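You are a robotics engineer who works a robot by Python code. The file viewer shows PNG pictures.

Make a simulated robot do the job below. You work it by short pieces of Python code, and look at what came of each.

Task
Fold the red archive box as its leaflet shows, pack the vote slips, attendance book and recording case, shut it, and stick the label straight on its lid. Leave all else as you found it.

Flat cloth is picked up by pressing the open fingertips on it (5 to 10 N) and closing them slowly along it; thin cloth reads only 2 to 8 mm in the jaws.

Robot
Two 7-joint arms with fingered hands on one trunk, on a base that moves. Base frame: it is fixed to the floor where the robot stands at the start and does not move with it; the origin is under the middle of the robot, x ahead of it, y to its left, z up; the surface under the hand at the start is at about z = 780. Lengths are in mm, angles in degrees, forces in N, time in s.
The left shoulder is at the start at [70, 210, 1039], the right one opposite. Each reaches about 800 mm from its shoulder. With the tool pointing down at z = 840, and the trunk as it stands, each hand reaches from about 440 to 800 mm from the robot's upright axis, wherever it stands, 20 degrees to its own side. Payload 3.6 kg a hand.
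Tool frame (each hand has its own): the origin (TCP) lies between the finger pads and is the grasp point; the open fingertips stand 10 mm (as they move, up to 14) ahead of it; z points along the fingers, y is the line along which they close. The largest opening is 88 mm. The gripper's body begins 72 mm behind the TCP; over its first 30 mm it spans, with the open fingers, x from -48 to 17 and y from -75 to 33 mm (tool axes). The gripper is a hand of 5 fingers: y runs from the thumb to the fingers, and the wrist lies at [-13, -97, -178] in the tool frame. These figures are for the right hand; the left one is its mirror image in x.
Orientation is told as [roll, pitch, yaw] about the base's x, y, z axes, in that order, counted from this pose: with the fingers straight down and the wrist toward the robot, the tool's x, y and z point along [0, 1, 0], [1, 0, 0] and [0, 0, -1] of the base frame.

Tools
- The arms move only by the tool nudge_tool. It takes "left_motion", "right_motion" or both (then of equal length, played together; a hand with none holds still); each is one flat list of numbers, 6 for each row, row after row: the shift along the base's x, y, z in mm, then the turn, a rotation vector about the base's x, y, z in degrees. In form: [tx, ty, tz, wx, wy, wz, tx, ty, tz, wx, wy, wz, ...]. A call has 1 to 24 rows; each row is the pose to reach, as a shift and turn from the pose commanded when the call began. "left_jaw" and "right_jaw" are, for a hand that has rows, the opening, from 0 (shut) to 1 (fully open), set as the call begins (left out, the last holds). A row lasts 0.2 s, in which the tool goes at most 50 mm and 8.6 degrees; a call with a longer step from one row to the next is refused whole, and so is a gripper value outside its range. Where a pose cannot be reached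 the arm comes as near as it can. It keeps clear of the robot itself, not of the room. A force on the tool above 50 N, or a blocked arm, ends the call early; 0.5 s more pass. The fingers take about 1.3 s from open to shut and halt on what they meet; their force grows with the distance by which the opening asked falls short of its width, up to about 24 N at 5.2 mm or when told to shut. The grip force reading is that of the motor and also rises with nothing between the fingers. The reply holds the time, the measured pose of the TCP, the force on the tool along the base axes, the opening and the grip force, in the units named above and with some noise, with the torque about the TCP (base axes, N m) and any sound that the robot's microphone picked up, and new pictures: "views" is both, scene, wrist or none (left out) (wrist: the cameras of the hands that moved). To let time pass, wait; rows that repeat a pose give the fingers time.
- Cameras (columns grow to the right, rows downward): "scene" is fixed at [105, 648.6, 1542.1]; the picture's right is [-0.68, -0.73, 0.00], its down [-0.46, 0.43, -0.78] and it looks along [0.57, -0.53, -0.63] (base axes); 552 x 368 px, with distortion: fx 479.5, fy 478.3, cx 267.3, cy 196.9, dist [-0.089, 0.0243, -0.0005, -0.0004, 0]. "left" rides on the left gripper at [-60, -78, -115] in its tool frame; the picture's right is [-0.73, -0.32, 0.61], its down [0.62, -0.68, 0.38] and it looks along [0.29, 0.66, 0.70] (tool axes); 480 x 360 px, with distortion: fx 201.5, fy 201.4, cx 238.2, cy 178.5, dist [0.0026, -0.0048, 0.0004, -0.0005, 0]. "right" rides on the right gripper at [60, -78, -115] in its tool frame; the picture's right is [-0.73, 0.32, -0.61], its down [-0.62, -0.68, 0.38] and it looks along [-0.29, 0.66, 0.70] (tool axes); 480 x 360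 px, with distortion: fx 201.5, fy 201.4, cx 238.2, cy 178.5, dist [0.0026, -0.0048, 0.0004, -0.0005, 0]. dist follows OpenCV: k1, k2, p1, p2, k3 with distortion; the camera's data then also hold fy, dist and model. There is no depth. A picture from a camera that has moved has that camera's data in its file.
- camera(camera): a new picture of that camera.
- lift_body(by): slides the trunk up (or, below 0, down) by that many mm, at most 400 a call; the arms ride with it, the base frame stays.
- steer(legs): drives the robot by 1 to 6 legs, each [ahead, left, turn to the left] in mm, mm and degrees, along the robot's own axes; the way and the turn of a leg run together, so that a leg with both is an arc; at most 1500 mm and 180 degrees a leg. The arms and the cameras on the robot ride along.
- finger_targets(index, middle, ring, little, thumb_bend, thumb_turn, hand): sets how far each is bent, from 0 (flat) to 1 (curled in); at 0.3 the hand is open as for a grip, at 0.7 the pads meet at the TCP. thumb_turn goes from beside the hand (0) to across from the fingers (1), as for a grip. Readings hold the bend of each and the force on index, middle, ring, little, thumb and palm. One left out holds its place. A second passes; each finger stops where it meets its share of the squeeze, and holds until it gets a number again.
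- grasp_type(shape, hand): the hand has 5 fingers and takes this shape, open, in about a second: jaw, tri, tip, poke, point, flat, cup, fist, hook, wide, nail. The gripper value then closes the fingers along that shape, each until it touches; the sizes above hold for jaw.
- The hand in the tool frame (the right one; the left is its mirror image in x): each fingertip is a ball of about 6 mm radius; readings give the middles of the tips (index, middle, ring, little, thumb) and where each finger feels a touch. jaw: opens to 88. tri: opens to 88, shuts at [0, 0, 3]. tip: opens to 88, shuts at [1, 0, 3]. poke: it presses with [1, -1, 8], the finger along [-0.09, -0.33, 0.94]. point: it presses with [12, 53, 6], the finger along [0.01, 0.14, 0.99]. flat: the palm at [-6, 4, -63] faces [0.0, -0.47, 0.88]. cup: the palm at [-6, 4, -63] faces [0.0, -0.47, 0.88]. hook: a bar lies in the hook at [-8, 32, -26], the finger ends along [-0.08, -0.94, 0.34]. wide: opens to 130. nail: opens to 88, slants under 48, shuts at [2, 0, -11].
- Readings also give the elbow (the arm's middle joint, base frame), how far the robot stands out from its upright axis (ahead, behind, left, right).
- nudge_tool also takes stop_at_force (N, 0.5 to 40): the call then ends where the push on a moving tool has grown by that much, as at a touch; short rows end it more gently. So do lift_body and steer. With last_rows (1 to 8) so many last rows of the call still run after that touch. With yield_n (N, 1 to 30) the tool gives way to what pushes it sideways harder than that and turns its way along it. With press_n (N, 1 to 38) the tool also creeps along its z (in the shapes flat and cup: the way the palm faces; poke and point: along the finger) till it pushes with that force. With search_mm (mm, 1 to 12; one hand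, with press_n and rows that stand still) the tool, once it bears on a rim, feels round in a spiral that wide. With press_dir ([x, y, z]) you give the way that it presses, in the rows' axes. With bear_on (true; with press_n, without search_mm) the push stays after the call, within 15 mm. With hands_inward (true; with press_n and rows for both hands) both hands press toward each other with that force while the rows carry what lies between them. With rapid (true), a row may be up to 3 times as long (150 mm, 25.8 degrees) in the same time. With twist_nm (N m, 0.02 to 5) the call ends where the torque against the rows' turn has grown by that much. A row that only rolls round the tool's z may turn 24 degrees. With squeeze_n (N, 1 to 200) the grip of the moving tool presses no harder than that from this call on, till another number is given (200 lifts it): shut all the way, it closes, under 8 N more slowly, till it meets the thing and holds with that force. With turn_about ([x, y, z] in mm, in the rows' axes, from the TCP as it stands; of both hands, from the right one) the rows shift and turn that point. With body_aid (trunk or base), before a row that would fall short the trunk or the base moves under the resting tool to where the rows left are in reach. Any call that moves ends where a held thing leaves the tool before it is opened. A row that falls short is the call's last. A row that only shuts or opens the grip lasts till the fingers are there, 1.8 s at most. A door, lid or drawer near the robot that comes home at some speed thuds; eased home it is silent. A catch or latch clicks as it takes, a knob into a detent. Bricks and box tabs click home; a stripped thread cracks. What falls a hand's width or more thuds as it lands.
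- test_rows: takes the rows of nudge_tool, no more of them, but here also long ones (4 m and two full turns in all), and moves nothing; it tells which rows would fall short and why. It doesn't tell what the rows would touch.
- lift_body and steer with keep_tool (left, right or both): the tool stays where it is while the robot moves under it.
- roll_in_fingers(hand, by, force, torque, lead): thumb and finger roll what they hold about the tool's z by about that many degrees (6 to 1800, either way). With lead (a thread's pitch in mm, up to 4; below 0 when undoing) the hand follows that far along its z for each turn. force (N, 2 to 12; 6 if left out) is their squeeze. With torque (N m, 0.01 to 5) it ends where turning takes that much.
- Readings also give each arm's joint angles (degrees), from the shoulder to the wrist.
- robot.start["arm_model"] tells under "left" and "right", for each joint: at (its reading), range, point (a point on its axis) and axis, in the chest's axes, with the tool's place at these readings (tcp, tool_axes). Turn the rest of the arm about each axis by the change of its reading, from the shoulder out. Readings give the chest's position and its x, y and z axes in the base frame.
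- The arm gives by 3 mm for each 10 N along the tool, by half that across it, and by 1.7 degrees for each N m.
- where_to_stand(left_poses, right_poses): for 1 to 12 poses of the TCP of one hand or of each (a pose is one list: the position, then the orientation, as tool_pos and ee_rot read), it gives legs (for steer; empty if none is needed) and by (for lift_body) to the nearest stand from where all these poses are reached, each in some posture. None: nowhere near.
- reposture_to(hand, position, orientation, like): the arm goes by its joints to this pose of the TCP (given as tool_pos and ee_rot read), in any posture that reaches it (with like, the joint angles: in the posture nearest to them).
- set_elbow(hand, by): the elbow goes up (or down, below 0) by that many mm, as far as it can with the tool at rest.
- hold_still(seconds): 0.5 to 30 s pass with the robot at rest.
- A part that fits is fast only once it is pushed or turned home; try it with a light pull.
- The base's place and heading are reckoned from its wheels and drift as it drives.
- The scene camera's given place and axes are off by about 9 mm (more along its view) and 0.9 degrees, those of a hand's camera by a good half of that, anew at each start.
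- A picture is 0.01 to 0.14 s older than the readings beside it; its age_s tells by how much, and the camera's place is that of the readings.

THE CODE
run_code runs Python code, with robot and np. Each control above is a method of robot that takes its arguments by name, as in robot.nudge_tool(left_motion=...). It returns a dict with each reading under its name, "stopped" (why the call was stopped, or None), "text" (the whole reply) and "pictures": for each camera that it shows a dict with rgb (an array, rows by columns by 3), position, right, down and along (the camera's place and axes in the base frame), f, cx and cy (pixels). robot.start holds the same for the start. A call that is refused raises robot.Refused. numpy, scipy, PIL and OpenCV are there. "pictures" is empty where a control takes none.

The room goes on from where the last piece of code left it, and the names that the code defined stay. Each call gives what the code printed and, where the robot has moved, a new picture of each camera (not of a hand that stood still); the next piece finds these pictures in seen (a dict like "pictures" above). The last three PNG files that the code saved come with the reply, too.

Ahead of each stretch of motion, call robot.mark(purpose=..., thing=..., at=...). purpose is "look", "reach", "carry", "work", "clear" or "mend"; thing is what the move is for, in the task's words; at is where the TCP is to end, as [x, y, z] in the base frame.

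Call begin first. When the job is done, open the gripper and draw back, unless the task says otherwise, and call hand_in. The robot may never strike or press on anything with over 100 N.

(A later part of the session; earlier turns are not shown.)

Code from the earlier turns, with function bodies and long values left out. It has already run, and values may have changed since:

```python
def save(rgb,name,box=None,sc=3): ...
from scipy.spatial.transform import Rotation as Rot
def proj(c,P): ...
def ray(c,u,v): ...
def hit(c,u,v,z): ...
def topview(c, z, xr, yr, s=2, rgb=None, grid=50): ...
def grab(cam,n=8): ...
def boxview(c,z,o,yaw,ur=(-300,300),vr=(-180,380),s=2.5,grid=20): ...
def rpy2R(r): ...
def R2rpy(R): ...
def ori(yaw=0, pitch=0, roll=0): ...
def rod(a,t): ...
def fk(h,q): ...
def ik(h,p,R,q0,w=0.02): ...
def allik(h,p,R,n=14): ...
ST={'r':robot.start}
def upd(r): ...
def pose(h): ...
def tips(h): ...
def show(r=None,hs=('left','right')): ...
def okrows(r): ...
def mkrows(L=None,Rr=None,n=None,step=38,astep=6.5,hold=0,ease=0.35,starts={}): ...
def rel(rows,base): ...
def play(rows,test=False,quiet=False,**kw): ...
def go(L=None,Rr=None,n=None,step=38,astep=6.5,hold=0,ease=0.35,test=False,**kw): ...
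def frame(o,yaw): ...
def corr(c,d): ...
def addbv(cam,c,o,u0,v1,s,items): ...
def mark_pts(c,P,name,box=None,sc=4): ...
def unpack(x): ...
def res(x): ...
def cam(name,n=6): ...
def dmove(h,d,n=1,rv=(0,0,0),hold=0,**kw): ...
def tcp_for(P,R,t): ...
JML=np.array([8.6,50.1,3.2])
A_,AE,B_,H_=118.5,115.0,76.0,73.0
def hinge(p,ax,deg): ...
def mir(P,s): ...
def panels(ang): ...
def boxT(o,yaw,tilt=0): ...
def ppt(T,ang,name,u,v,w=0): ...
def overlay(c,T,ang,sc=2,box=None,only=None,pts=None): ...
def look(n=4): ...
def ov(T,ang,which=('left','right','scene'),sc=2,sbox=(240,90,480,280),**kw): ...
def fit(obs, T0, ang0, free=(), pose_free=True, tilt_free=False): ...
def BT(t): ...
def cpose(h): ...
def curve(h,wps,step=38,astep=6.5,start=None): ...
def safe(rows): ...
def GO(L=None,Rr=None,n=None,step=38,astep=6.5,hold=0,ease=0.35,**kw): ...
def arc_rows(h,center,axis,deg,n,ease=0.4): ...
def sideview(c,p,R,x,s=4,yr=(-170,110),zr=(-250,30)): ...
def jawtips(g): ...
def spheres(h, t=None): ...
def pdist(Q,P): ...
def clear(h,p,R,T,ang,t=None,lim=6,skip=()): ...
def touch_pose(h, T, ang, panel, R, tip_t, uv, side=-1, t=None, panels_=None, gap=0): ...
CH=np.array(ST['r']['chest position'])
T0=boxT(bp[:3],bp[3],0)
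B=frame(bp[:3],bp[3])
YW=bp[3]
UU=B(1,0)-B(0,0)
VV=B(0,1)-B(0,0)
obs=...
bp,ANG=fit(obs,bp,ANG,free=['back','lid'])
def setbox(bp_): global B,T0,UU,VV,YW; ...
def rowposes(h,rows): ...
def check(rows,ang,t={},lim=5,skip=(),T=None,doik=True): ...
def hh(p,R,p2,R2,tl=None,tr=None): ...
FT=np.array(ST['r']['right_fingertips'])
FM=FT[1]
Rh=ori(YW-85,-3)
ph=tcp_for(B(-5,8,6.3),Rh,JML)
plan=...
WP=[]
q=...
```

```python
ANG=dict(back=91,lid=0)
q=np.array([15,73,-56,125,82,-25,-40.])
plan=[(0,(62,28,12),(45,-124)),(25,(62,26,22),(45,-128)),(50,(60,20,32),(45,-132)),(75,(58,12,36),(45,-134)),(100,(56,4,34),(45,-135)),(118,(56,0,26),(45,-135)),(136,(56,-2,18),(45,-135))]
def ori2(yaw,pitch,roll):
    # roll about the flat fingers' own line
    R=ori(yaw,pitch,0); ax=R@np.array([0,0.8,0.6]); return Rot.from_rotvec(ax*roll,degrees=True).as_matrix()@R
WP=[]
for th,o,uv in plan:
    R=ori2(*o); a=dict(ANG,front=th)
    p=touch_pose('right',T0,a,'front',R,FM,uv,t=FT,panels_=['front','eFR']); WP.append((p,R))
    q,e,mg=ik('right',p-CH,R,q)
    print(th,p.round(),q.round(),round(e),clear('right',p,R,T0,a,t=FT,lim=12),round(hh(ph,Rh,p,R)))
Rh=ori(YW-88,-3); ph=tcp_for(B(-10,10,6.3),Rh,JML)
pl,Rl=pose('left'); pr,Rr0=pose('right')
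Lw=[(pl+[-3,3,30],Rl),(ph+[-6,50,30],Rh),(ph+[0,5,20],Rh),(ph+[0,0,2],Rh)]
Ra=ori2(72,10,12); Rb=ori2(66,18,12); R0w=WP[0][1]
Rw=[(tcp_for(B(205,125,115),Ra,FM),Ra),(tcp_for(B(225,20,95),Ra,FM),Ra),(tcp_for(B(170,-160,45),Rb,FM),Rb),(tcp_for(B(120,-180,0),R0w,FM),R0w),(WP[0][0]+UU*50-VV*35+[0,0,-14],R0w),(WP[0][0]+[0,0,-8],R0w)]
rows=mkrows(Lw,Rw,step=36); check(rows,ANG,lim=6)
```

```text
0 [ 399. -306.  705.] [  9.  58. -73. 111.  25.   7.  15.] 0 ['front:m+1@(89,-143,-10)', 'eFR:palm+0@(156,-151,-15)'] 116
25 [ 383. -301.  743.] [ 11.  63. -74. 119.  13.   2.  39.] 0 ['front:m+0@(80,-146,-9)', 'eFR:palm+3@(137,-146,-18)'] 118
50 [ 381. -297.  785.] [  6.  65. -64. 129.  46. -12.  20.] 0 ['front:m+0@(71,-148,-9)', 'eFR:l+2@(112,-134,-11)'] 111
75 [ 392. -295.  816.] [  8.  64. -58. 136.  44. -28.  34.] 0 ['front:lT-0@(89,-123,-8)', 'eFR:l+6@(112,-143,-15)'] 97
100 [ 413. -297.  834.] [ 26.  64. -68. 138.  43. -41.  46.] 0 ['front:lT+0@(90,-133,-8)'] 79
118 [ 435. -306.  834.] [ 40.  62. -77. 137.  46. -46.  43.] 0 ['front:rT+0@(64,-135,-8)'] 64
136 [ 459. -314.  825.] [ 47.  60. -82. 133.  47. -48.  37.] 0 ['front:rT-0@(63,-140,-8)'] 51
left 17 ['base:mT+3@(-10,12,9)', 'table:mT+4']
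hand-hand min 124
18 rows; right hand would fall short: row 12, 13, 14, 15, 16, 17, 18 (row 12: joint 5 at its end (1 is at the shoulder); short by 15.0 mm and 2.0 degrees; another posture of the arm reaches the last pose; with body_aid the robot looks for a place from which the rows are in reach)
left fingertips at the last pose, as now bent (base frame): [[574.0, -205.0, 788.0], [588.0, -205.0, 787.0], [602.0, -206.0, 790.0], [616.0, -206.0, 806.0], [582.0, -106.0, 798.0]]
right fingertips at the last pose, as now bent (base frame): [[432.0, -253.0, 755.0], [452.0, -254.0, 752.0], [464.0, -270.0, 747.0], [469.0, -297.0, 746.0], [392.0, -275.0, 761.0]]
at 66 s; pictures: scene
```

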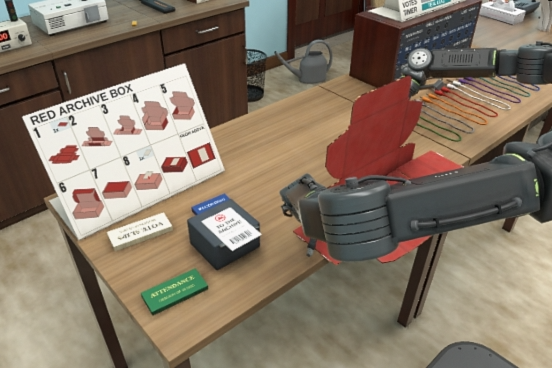

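```python
def fw_plan(y0,p0,r0,u0,verbose=False):
    plan=[(0,(y0,p0,r0),(u0,-126)),(25,(y0,p0,r0+8),(u0+3,-128)),(50,(y0,p0-3,r0+16),(u0+8,-132)),(75,(y0,p0-6,r0+20),(u0+14,-134)),(100,(54,0,30),(35,-135)),(118,(56,-2,26),(38,-135)),(136,(56,-4,18),(40,-135))]
    WP=[]
    for th,o,uv in plan:
        R=ori2(*o); a=dict(ANG,front=th)
        p=touch_pose('right',T0,a,'front',R,FM,uv,t=FT,panels_=['front','eFR']); WP.append((p,R))
        if verbose: print(th,p.round(),clear('right',p,R,T0,a,t=FT,lim=12),round(hh(ph,Rh,p,R)))
    Ra=ori2(72,5,12); Rb=ori2((72+y0)/2-4,p0-4,12); R0w=WP[0][1]
    Rw=[(tcp_for(B(205,125,115),Ra,FM),Ra),(tcp_for(B(215,20,95),Ra,FM),Ra),(tcp_for(B(130,-150,45),Rb,FM),Rb),(WP[0][0]+UU*48-VV*46+[0,0,20],R0w),(WP[0][0]+UU*25-VV*25+[0,0,-5],R0w),(WP[0][0]+[0,0,-8],R0w)]
    return Rw,WP
for prm in [(50,12,12,20),(45,8,12,20),(55,8,15,10),(40,12,10,20),(60,4,20,0)]:
    Rw,WP=fw_plan(*prm); print(prm,clear('right',*WP[0],T0,ANG,t=FT,lim=12))
    rows=mkrows(None,Rw+WP[1:],step=40); idx=np.unique(np.linspace(0,len(rows['right'])-1,24).round().astype(int))
    print('   ',robot.test_rows(right_motion=rows['right'][idx].round(2).ravel().tolist())['text'].split('\n')[0])
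```

```text
(50, 12, 12, 20) ['front:palm+0@(103,-157,-12)', 'eFR:palm+6@(103,-157,-12)']
    every row is in reach
(45, 8, 12, 20) ['front:l+0@(96,-153,-9)', 'eFR:palm+10@(98,-163,-6)']
    right hand would fall short: row 12 (row 12: joint 4 at its end (1 is at the shoulder); short by 13.0 mm and 1.0 degrees; another posture of the arm reaches the last pose; with body_aid the robot looks for a place from which the rows are in reach)
(55, 8, 15, 10) ['front:palm+0@(109,-162,-11)', 'eFR:palm+3@(109,-162,-11)']
    every row is in reach
(40, 12, 10, 20) ['front:l+0@(90,-154,-8)']
    every row is in reach
(60, 4, 20, 0) ['front:palm+0@(115,-163,-12)', 'eFR:palm+3@(115,-163,-12)']
    every row is in reach
at 66 s; pictures: scene
```

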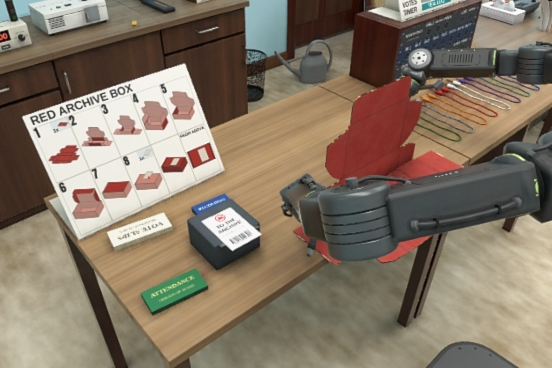

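```python
Rw,WP=fw_plan(48,13,14,20,True)
rows=mkrows(Lw,Rw,step=36); check(rows,ANG,lim=6)
```

```text
0 [ 378. -273.  712.] ['front:palm+0@(102,-161,-8)', 'eFR:palm+7@(102,-161,-8)'] 121
25 [ 368. -269.  757.] ['front:m+0@(44,-148,-9)'] 119
50 [ 373. -268.  797.] ['front:m+0@(42,-147,-9)'] 109
75 [ 391. -273.  822.] ['front:rT+0@(53,-126,-8)'] 93
100 [ 414. -288.  837.] ['front:lT+0@(80,-137,-8)'] 78
118 [ 436. -299.  836.] ['front:rT+0@(57,-135,-8)'] 65
136 [ 459. -309.  828.] ['front:rT-0@(58,-141,-8)'] 53
left 17 ['base:mT+3@(-10,12,9)', 'table:mT+4']
right 13 ['front:rT+6@(113,-157,8)']
right 17 ['front:palm+6@(102,-161,-16)']
hand-hand min 125
18 rows; every row is in reach
left fingertips at the last pose, as now bent (base frame): [[574.0, -205.0, 788.0], [588.0, -205.0, 787.0], [602.0, -206.0, 790.0], [616.0, -206.0, 806.0], [582.0, -106.0, 798.0]]
right fingertips at the last pose, as now bent (base frame): [[433.0, -223.0, 744.0], [451.0, -229.0, 738.0], [458.0, -248.0, 735.0], [457.0, -276.0, 739.0], [391.0, -231.0, 760.0]]
at 66 s; pictures: scene
```

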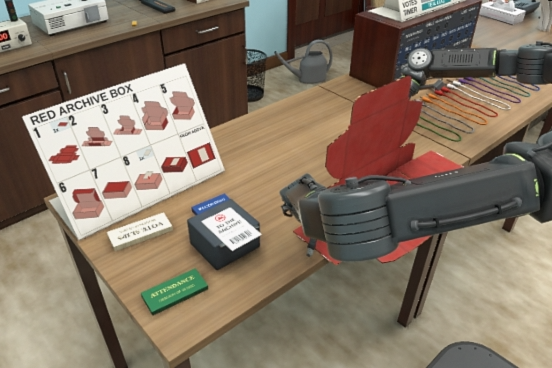

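```python
Rw[2]=(Rw[2][0]+[-8,0,6],Rw[2][1]); Lw[-1]=(ph+[0,0,3],Rh)
robot.mark(purpose='reach',thing='front wall of the red archive box',at=Rw[-1][0].tolist())
r=GO(Lw,Rw,step=36)
r=dmove('left',(0,0,-7),n=2,hold=2,press_n=24,press_dir=[0,0,-1],bear_on=True); print(tips('left').round(1))
look(3); ov(T0,ANG,sbox=(220,40,480,290))
```

```text
t 71.0 stopped: None
  left [581.4, -157.1, 797.6] [-0.2, 4.9, -91.6] F [0.0, 0.4, -0.3] w 87.7 ff [0.0, 0.1, 0.1, 0.1, 0.0, 0.0] q [83.0, 36.0, -115.0, 97.0, 104.0, -35.0, -43.0]
  right [376.9, -272.3, 704.0] [13.2, -12.0, 39.2] F [0.1, 0.6, 0.8] w 80.4 ff [0.1, 0.0, 0.1, 0.0, 0.0, 0.0] q [30.0, 52.0, -103.0, 123.0, -31.0, -37.0, 89.0]
  > left joints allow a turn about the tool's z of: [100.0, -10.0]
  > right joints allow a turn about the tool's z of: [90.0, -260.0]
t 72.5 stopped: None
  left [580.9, -156.5, 794.0] [0.3, 2.5, -91.4] F [-1.6, 5.5, 26.5] w 86.9 ff [0.0, 26.0, 0.1, 0.1, 0.0, 0.0] q [80.0, 36.0, -113.0, 96.0, 106.0, -34.0, -47.0]
  > left joints allow a turn about the tool's z of: [100.0, -10.0]
[[ 574.3 -206.2  789.8]
 [ 588.4 -205.7  789.4]
 [ 602.  -207.1  792.4]
 [ 614.7 -207.   808.1]
 [ 581.8 -106.7  794.8]]
at 72 s; pictures: scene, right, left, a.png, b.png, c.png
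```

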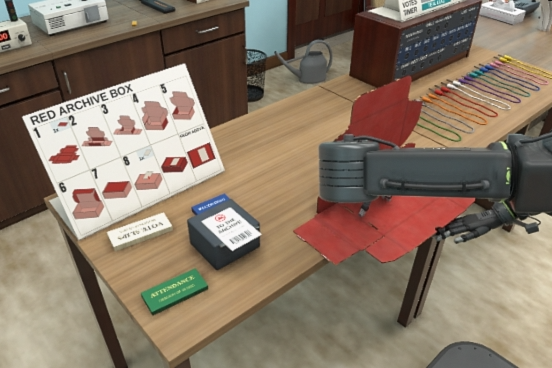

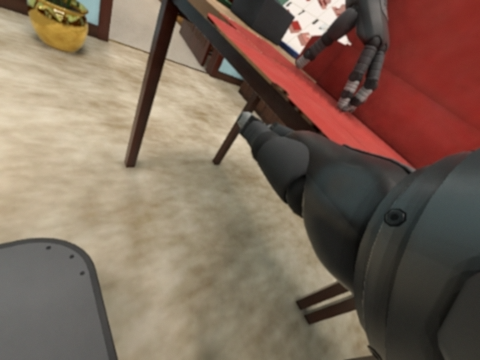

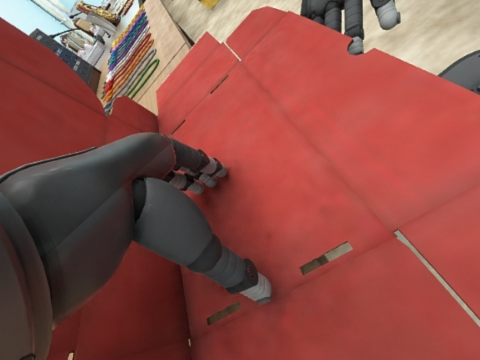

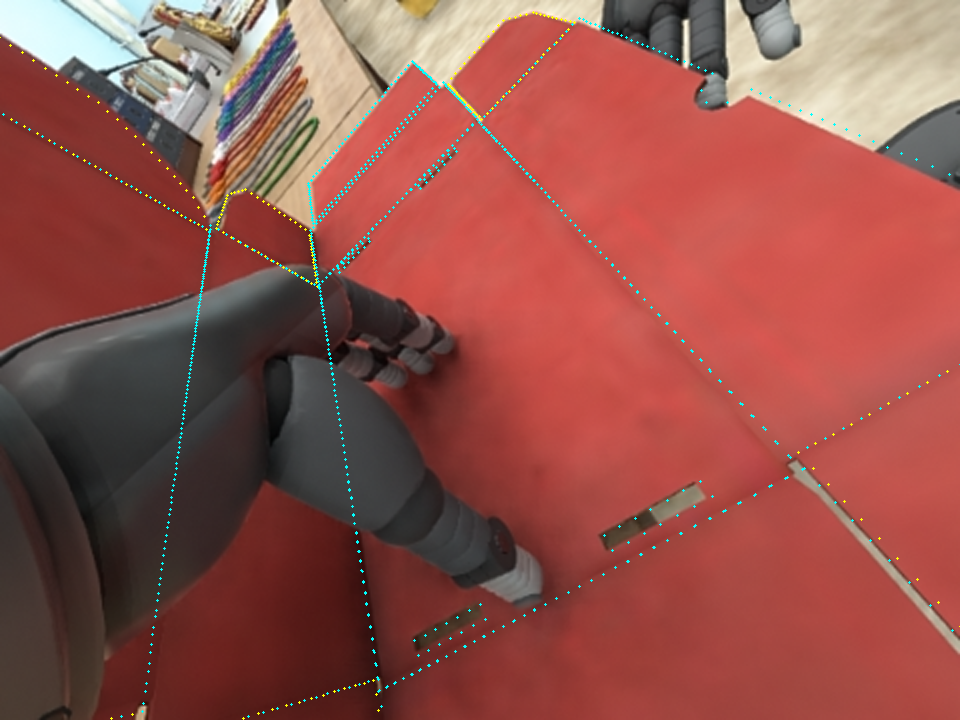

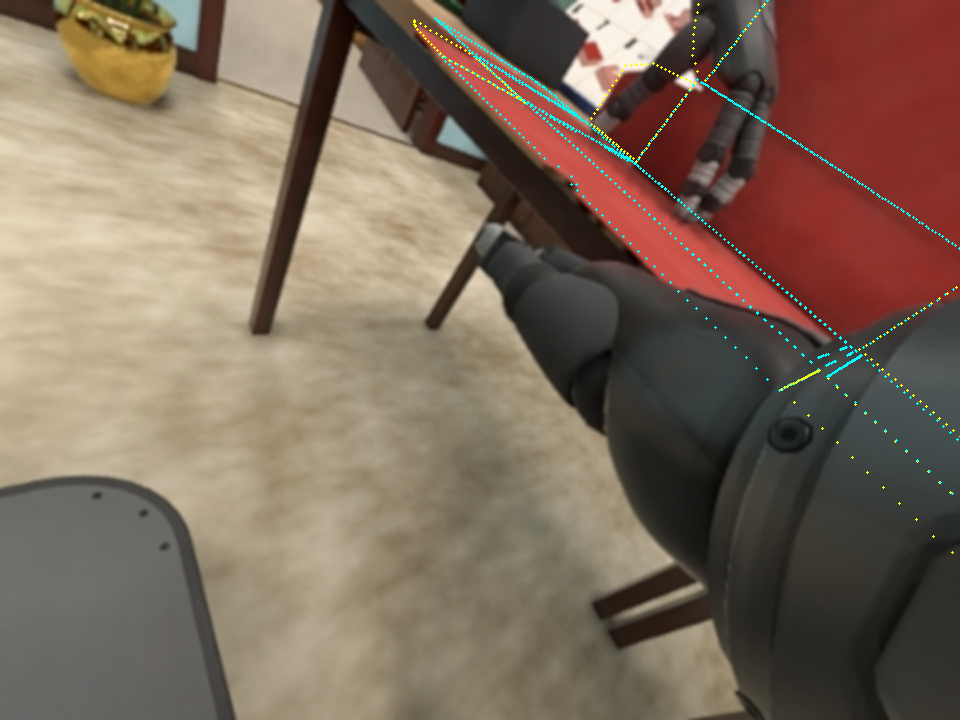

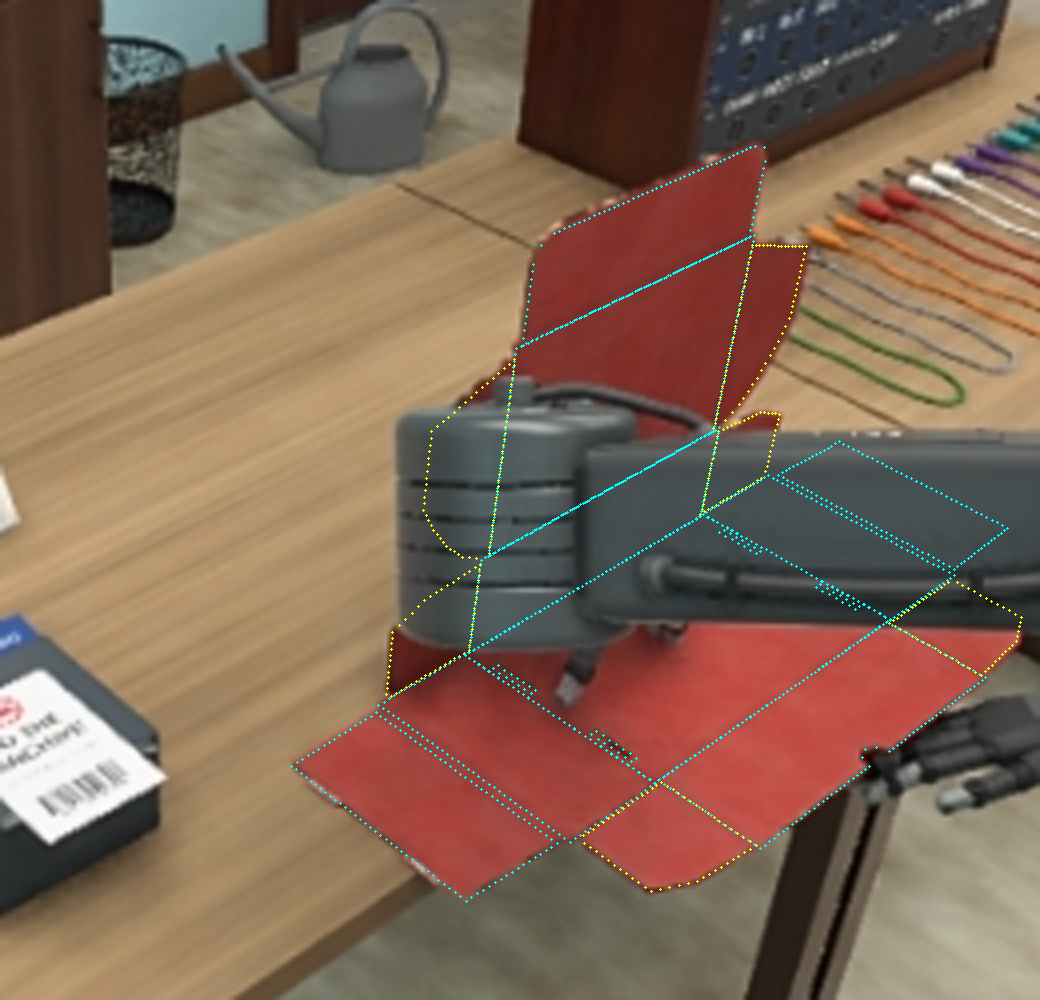

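```python
robot.mark(purpose='work',thing='fold up the front wall of the red archive box',at=WP[-1][0].tolist())
r=GO(None,WP,step=16,astep=4); show(hs=('left',))
look(3); ov(T0,dict(ANG,front=134),sbox=(220,40,480,290))
```

```text
t 76.1 stopped: None
  right [459.2, -309.3, 829.8] [14.0, 5.1, 46.2] F [-4.1, 1.0, 1.0] w 80.4 ff [0.0, 0.1, 4.0, 0.0, 0.1, 0.0] q [81.0, 55.0, -118.0, 132.0, 44.0, -37.0, 54.0]
  > right joints allow a turn about the tool's z of: [140.0, -20.0]
t 76.1 stopped: None
  left [584.1, -159.8, 793.9] [0.4, 2.5, -90.9] F [4.5, -0.7, 23.7] w 88.0 ff [0.0, 23.6, 0.1, 0.0, 0.1, 0.1] q [80.0, 36.0, -113.0, 96.0, 105.0, -34.0, -46.0]
  > right joints allow a turn about the tool's z of: [140.0, -20.0]
at 76 s; pictures: scene, right, a.png, b.png, c.png
```

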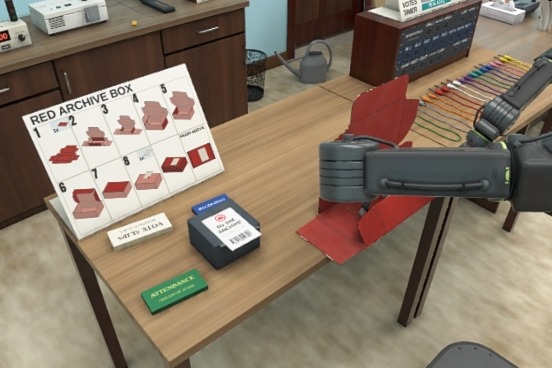

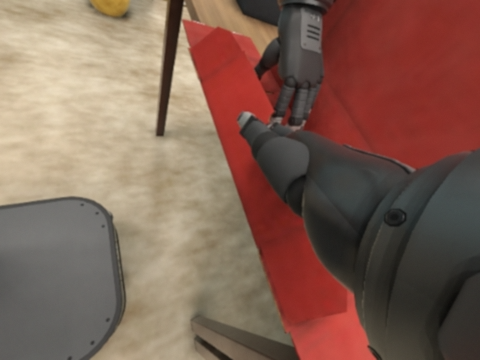

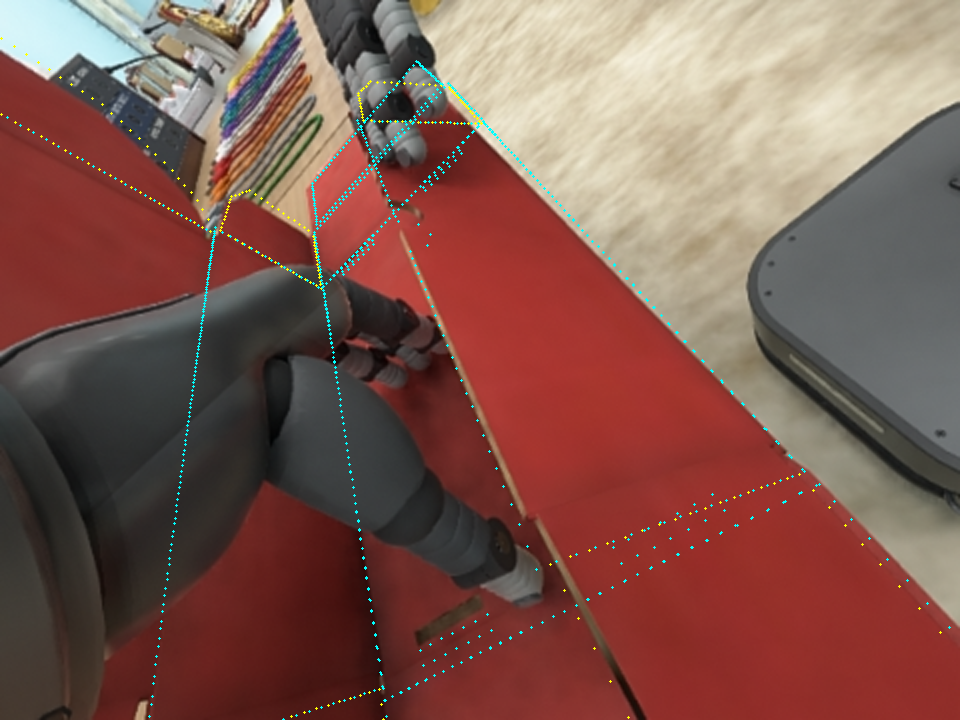

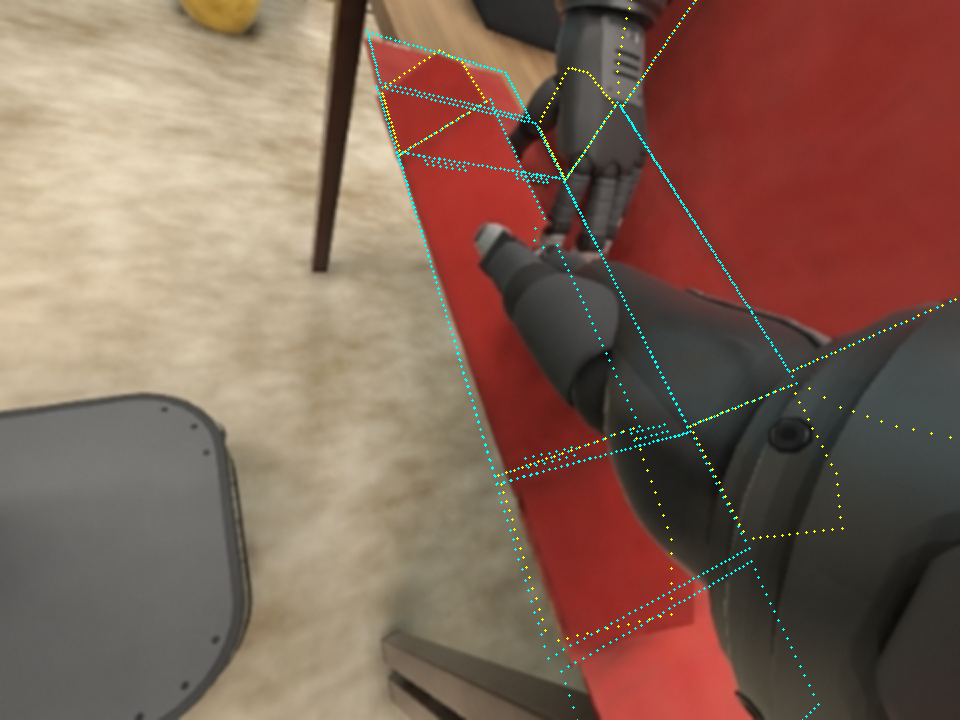

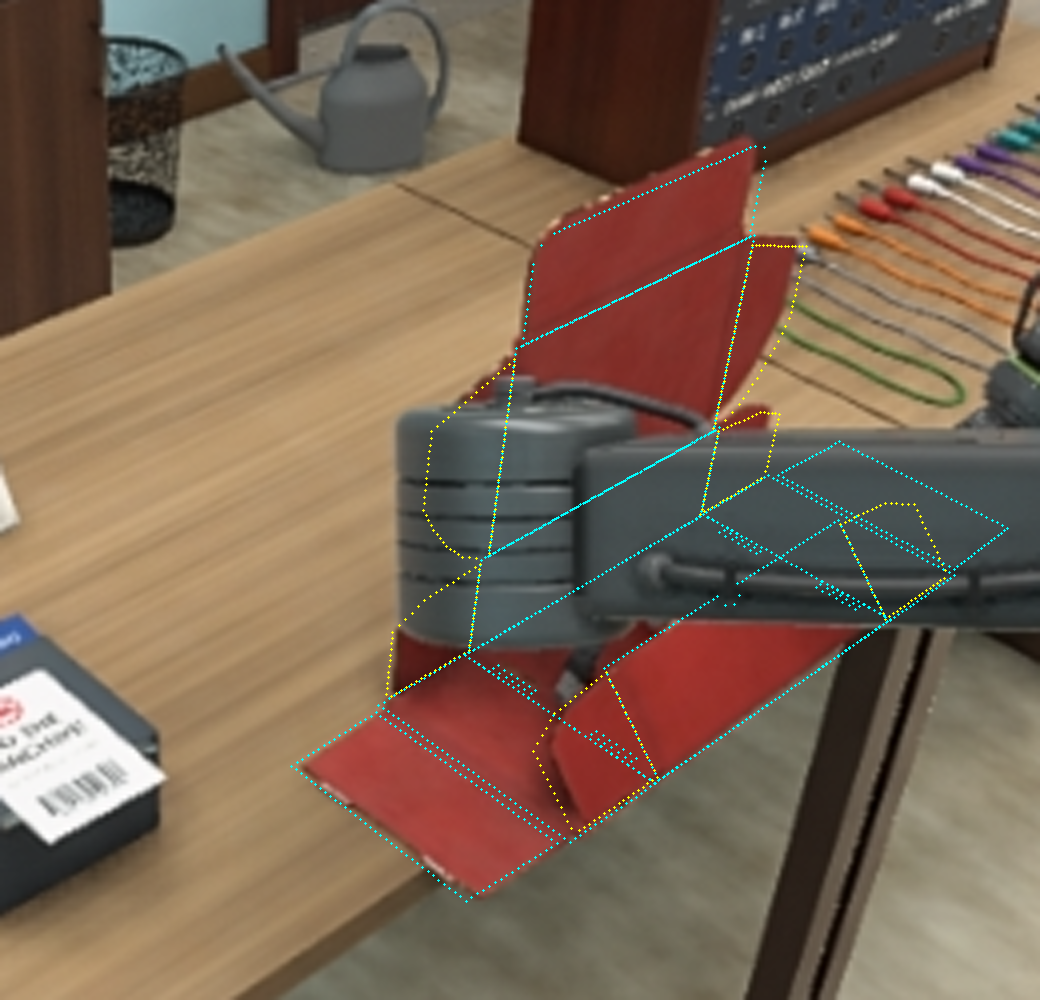

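```python
obs=[('scene','dR',171.7,265,220+795/4,40+238/4),('scene','iL',-269.5,70,220+300/4,40+763/4),('scene','iL',-269.5,-70,220+483/4,40+897/4),('left','base',-112.2,39.8,224,310),('left','front',-115,-149,263,259),('left','front',10,-149,194,103),('left','back',-115,149,71,353),('right','iL',-269.5,-70,183,20),('right','eFR',187.3,-130.5,346,311),('right','eFL',-187.3,-130.5,219,26),('left','iR',269.5,-70,207,31)]
bp,ANG=fit(obs,bp,dict(ANG,front=133),free=['front']); setbox(bp)
pr,Rr0=pose('right')
robot.mark(purpose='clear',thing='front wall of the red archive box',at=(WP[4][0]+[-15,-70,20]).tolist())
Rw=[WP[5],(WP[4][0]+[-6,-8,0],WP[4][1]),(WP[4][0]+[-14,-70,12],ori(55,5,8))]
r=GO(None,Rw,step=22)
r=upd(robot.grasp_type(shape='point',hand='right')); print(r['right_fingertips'],r['right_bend'])
look(3); ov(T0,dict(ANG,front=89),sbox=(220,40,480,290))
```

```text
pose [ 5.798e+02 -2.246e+02  7.823e+02 -2.300e+00 -2.000e-01] {'front': 130.8} res [ 1.6  0.3  0.2 -0.1 -0.9 -0.7  0.1 -1.3 -1.5  0.3  0.2 -0.5  3.2 10.8
 -0.5 -2.1 -0.6  5.5 -0.2 -0.  -3.4  1.3]
Traceback (most recent call last):
  File "code49", line 7, in <module>
    r=GO(None,Rw,step=22)
  File "code25", line 7, in GO
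    def GO(L=None,Rr=None,n=None,step=38,astep=6.5,hold=0,ease=0.35,**kw): return play(safe(mkrows(L,Rr,n,step,astep,hold,ease)),**kw)
                                                                                       ~~~~^^^^^^^^^^^^^^^^^^^^^^^^^^^^^^^^^^^^^
  File "code25", line 5, in safe
    if 'every row is in reach' not in r['text']: raise RuntimeError(r['text'])
                                                 ^^^^^^^^^^^^^^^^^^^^^^^^^^^^^
RuntimeError: right hand would fall short: row 7, 8 (row 7: joint 4 at its end (1 is at the shoulder); short by 10.0 mm and 4.0 degrees; the last pose is in reach with the trunk moved by 50.0 mm; with body_aid the robot looks for a place from which the rows are in reach)
right fingertips at the last pose, as now bent (base frame): [[443.0, -291.0, 876.0], [462.0, -295.0, 871.0], [473.0, -309.0, 873.0], [477.0, -339.0, 874.0], [404.0, -308.0, 896.0]]
at 76 s; pictures: scene
```

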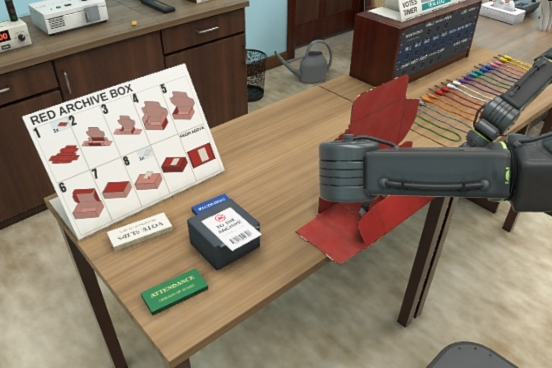

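```python
nrm=(T0@panels(dict(front=133))['front'][0])[:3,2]
pe=B(205,-128,72)
Rw=[(WP[6][0]+nrm*3,WP[6][1]),WP[5],(WP[4][0]+[0,-14,0],ori2(60,-2,24)),(pe,ori(76,0,0))]
rows=mkrows(None,Rw,step=22); check(rows,dict(ANG,front=89),lim=4)
```

```text
right 0 ['front:i+3@(36,-154,9)']
right 1 ['front:iT-3@(23,-146,-5)']
right 2 ['front:lT-4@(73,-139,-4)']
right 3 ['front:lT-2@(74,-142,-6)']
right 4 ['front:lT-1@(81,-148,-7)']
right 5 ['front:lT+1@(96,-155,-6)']
9 rows; every row is in reach
right fingertips at the last pose, as now bent (base frame): [[456.0, -344.0, 874.0], [476.0, -341.0, 870.0], [491.0, -350.0, 875.0], [505.0, -376.0, 881.0], [423.0, -371.0, 893.0]]
at 76 s; pictures: scene
```

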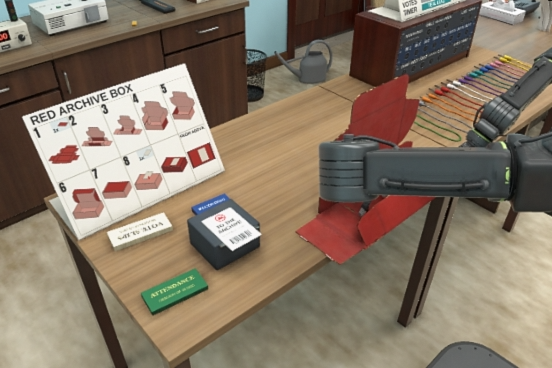

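```python
Rw=[WP[5],(WP[4][0]+[-4,-12,0],ori2(60,-2,24)),(pe,ori(76,0,0))]
rows=mkrows(None,Rw,step=22); rows['right']=np.vstack([np.r_[nrm*3.5,0,0,0]]*2+[rows['right']])
r=play(safe(rows))
r=upd(robot.grasp_type(shape='point',hand='right')); print(r['right_fingertips'],r['right_bend'])
look(3); ov(T0,dict(ANG,front=89),sbox=(220,40,480,290))
```

```text
t 79.7 stopped: None
  right [444.3, -426.0, 852.7] [0.2, -0.1, 75.3] F [-0.2, -0.5, -0.6] w 80.4 ff [0.1, 0.1, 0.0, 0.1, 0.0, 0.1] q [90.0, 81.0, -123.0, 134.0, 86.0, -33.0, -30.0]
  > right joints allow a turn about the tool's z of: [30.0, -210.0]
[[12.5, 56.5, -2.0], [-7.4, -7.4, -44.4], [-20.7, -8.8, -47.7], [-30.7, -9.0, -50.0], [16.5, 28.3, -21.6]] [0.25, 0.96, 0.96, 0.95, 0.94, 0.59]
at 81 s; pictures: scene, right, a.png, b.png, c.png
```

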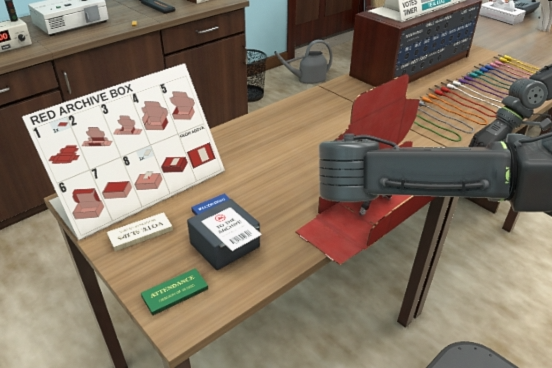

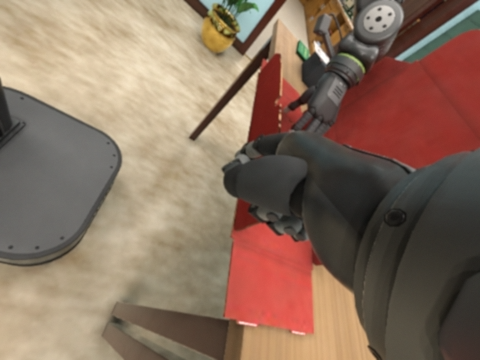

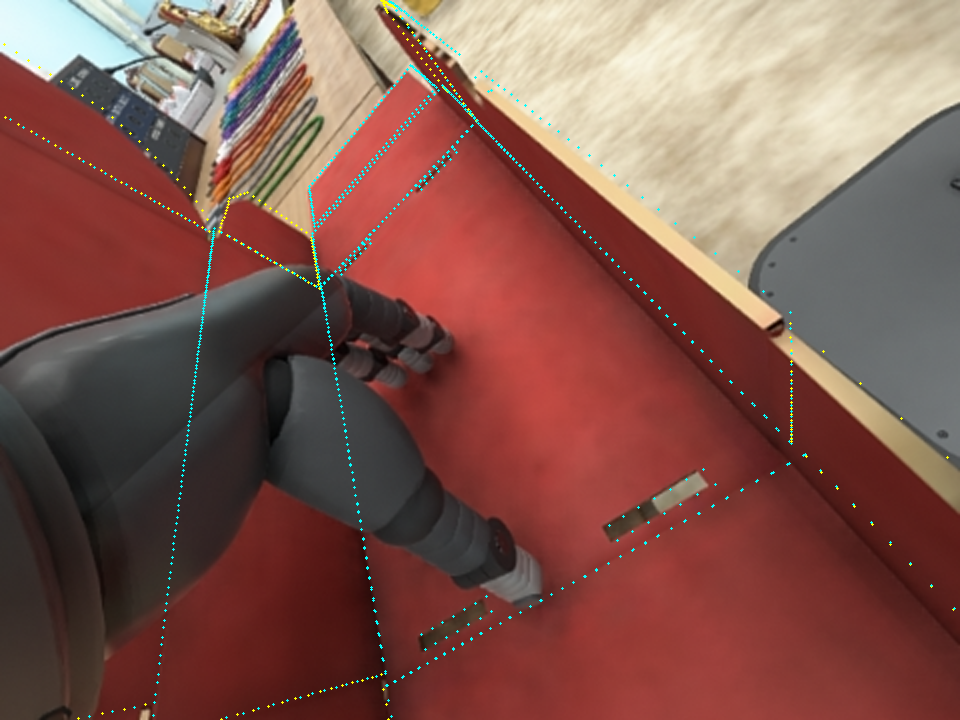

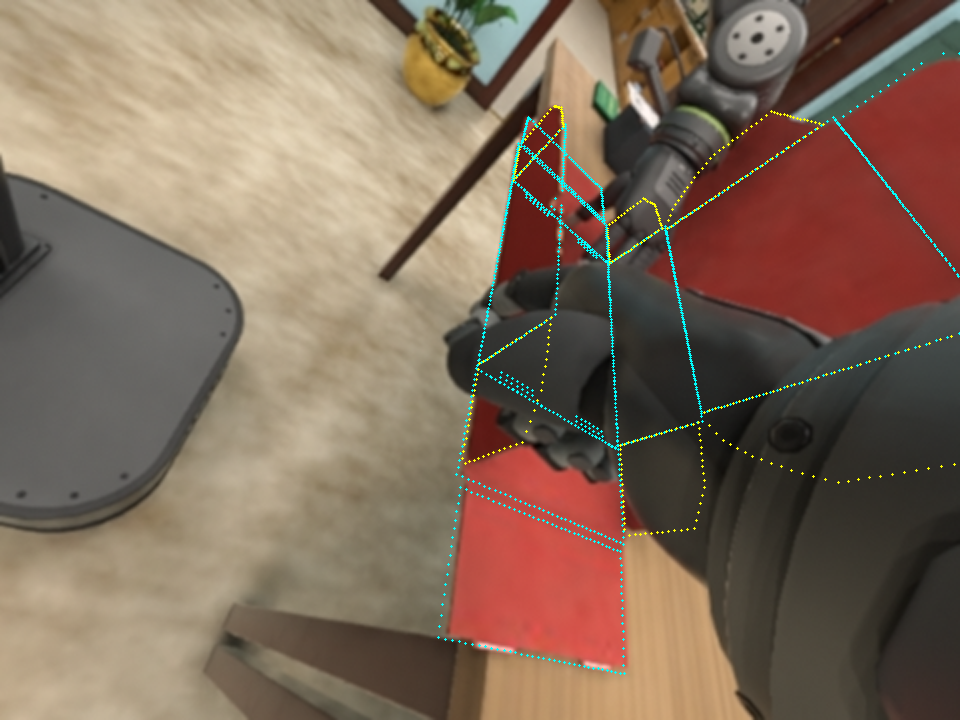

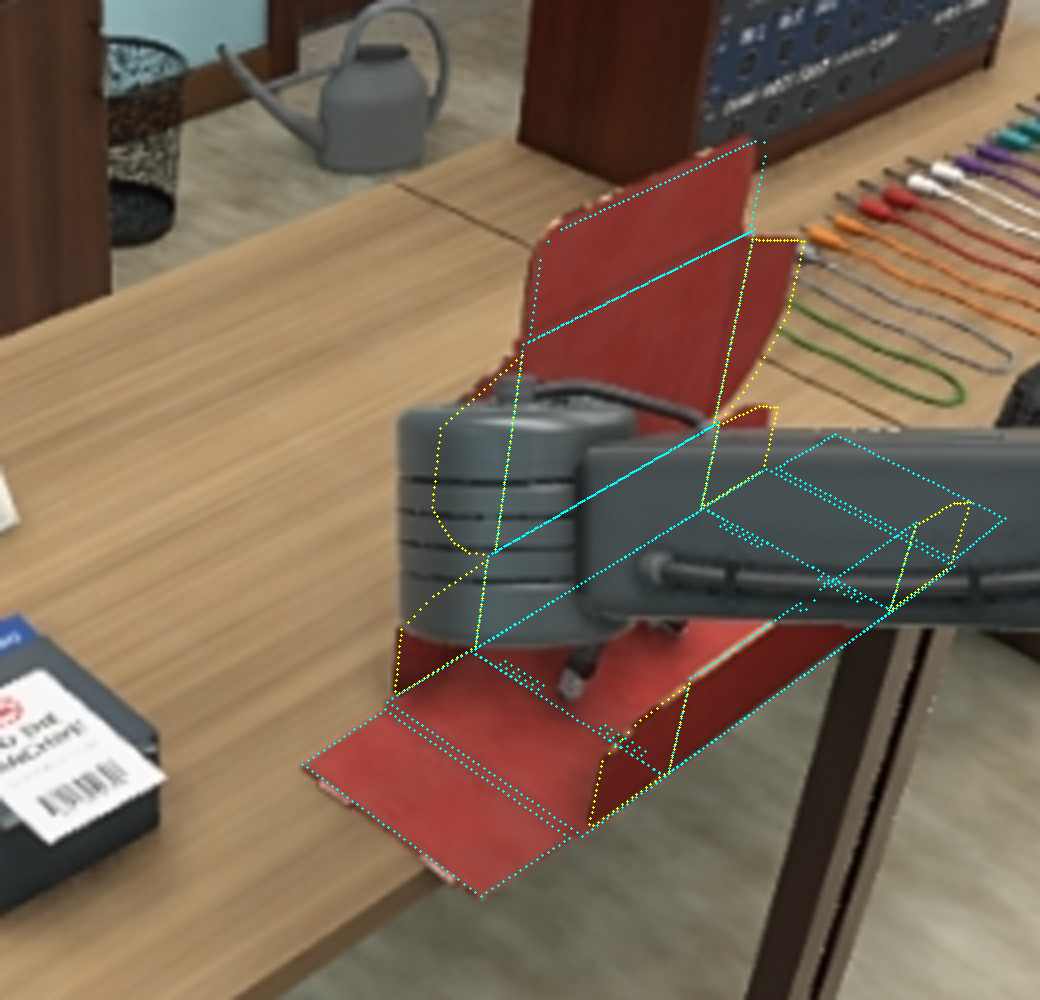

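```python
_hinge=hinge
def hinge(p,ax,deg): return _hinge((p[0],p[1],-1.0),ax,deg)
ANG=dict(back=91,lid=0,front=90)
obs=[('scene','iL',-269.5,70,220+300/4,40+765/4),('scene','iL',-269.5,-70,220+481/4,40+899/4),('left','base',-112.2,39.8,225,312),('left','base',-112.2,-39.8,328,253),('left','base',112.2,-39.8,218,85),('left','front',-115,-149,386,167),('right','iR',269.5,-70,225,319),('right','iR',269.5,70,313,334),('left','back',-115,149,71,354),('scene','dR',171.7,265,220+799/4,40+240/4)]
bp,ANG=fit(obs,bp,ANG,free=['front','back']); setbox(bp)
PT=np.array(ST['r']['right_fingertips']); PI=PT[0]
def ear_pose(h,name,al,R,ang,t,r=55,z=45,gap=0):
    s=1 if name[2]=='R' else -1; f=1 if name[1]=='B' else -1
    tt=np.array(t[0])*[(-1 if h=='left' else 1),1,1]
    return touch_pose(h,T0,dict(ang,**{name:al}),name,R,tt,(s*(AE+r),f*(B_+z)),t=t,gap=gap)
A0=dict(ANG)
EF=[]; EB=[]
for al,o in [(-8,(76,-6)),(20,(76,-8)),(50,(74,-9)),(80,(72,-10)),(110,(70,-10)),(137,(68,-10))]:
    R=ori(*o); p=ear_pose('right','eFR',al,R,A0,PT); EF.append((p,R)); print(al,p.round(),clear('right',p,R,T0,dict(A0,eFR=al),t=PT,lim=8),round(hh(*pose('left'),p,R)))
for al,o in [(-8,(75,0)),(20,(70,-2)),(50,(62,-6)),(80,(52,-10)),(110,(45,-12)),(137,(42,-12))]:
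    R=ori(*o); p=ear_pose('right','eBR',al,R,A0,PT); EB.append((p,R)); print(al,p.round(),clear('right',p,R,T0,dict(A0,eFR=90,eBR=al),t=PT,lim=8),round(hh(*pose('left'),p,R)))
```

```text
pose [ 5.810e+02 -2.243e+02  7.823e+02 -2.300e+00 -2.000e-01] {'front': 89.2, 'back': 90.3} res [-0.2 -0.7 -0.9 -1.4  1.4  0.5 -0.2  0.9 -0.5  0.4 -0.7 -1.6 -5.1 -0.8
 -0.9  2.1  6.  15.5 -0.4 -0.1]
-8 [ 479. -446.  830.] ['eFR:i+0@(169,-140,-9)'] 188
20 [ 506. -449.  832.] ['eFR:i+0@(170,-140,-9)'] 178
50 [ 531. -438.  834.] ['eFR:i+0@(171,-140,-8)'] 158
80 [ 546. -414.  835.] ['eFR:i+0@(172,-140,-8)'] 130
110 [ 547. -384.  835.] ['eFR:i+0@(172,-131,-8)'] 101
137 [ 535. -359.  835.] ['eFR:i+0@(172,-131,-8)'] 83
-8 [ 662. -454.  824.] ['eBR:iT+0@(170,121,-8)'] 179
20 [ 630. -453.  826.] ['eBR:iT-0@(170,121,-8)'] 170
50 [ 597. -437.  830.] ['eBR:i+0@(169,131,-8)'] 151
80 [ 574. -409.  834.] ['eBR:i+0@(168,140,-9)'] 126
110 [ 567. -378.  836.] ['eBR:i+0@(168,140,-9)'] 99
137 [ 575. -354.  836.] ['eBR:i+0@(169,140,-9)'] 78
at 81 s; pictures: none, as the robot has not moved
```

```python
A0=dict(ANG); EF=[]
for al,o in [(-8,(76,-6,-8)),(20,(76,-6,-8)),(50,(74,-6,-6)),(80,(72,-6,-3)),(110,(70,-8,0)),(137,(68,-8,0))]:
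    R=ori(*o); p=ear_pose('right','eFR',al,R,A0,PT,z=42); EF.append((p,R)); print(al,p.round(),clear('right',p,R,T0,dict(A0,eFR=al),t=PT,lim=8))
robot.mark(purpose='work',thing='fold in the front right ear of the red archive box',at=EF[-1][0].tolist())
r=GO(None,EF,step=16,astep=4); show(hs=('left',))
look(3); ov(T0,dict(ANG,eFR=132,front=85),which=('left','right'),sc=3)
```

```text
-8 [ 482. -447.  829.] ['eFR:iT+0@(170,-118,-8)']
20 [ 508. -448.  829.] ['eFR:i+0@(169,-128,-8)']
50 [ 532. -437.  829.] ['eFR:i+0@(169,-128,-8)']
80 [ 546. -413.  829.] ['eFR:i+0@(170,-128,-8)']
110 [ 547. -384.  830.] ['eFR:i-0@(171,-128,-8)']
137 [ 535. -359.  830.] ['eFR:i-0@(172,-128,-8)']
t 83.5 stopped: None
  right [535.2, -359.0, 830.0] [-0.3, 7.9, 67.8] F [0.5, -0.3, -0.5] w 80.8 ff [1.1, 0.0, 0.0, 0.1, 0.1, 0.0] q [86.0, 53.0, -115.0, 119.0, 71.0, -38.0, 3.0]
  > right joints allow a turn about the tool's z of: [60.0, -170.0]
t 83.5 stopped: None
  left [584.4, -161.8, 794.5] [0.4, 2.4, -91.0] F [5.0, -6.1, 23.4] w 88.0 ff [0.1, 23.4, 0.0, 0.1, 0.0, 0.1] q [80.0, 36.0, -113.0, 95.0, 105.0, -34.0, -46.0]
  > right joints allow a turn about the tool's z of: [60.0, -170.0]
at 84 s; pictures: scene, right, a.png, b.png
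```

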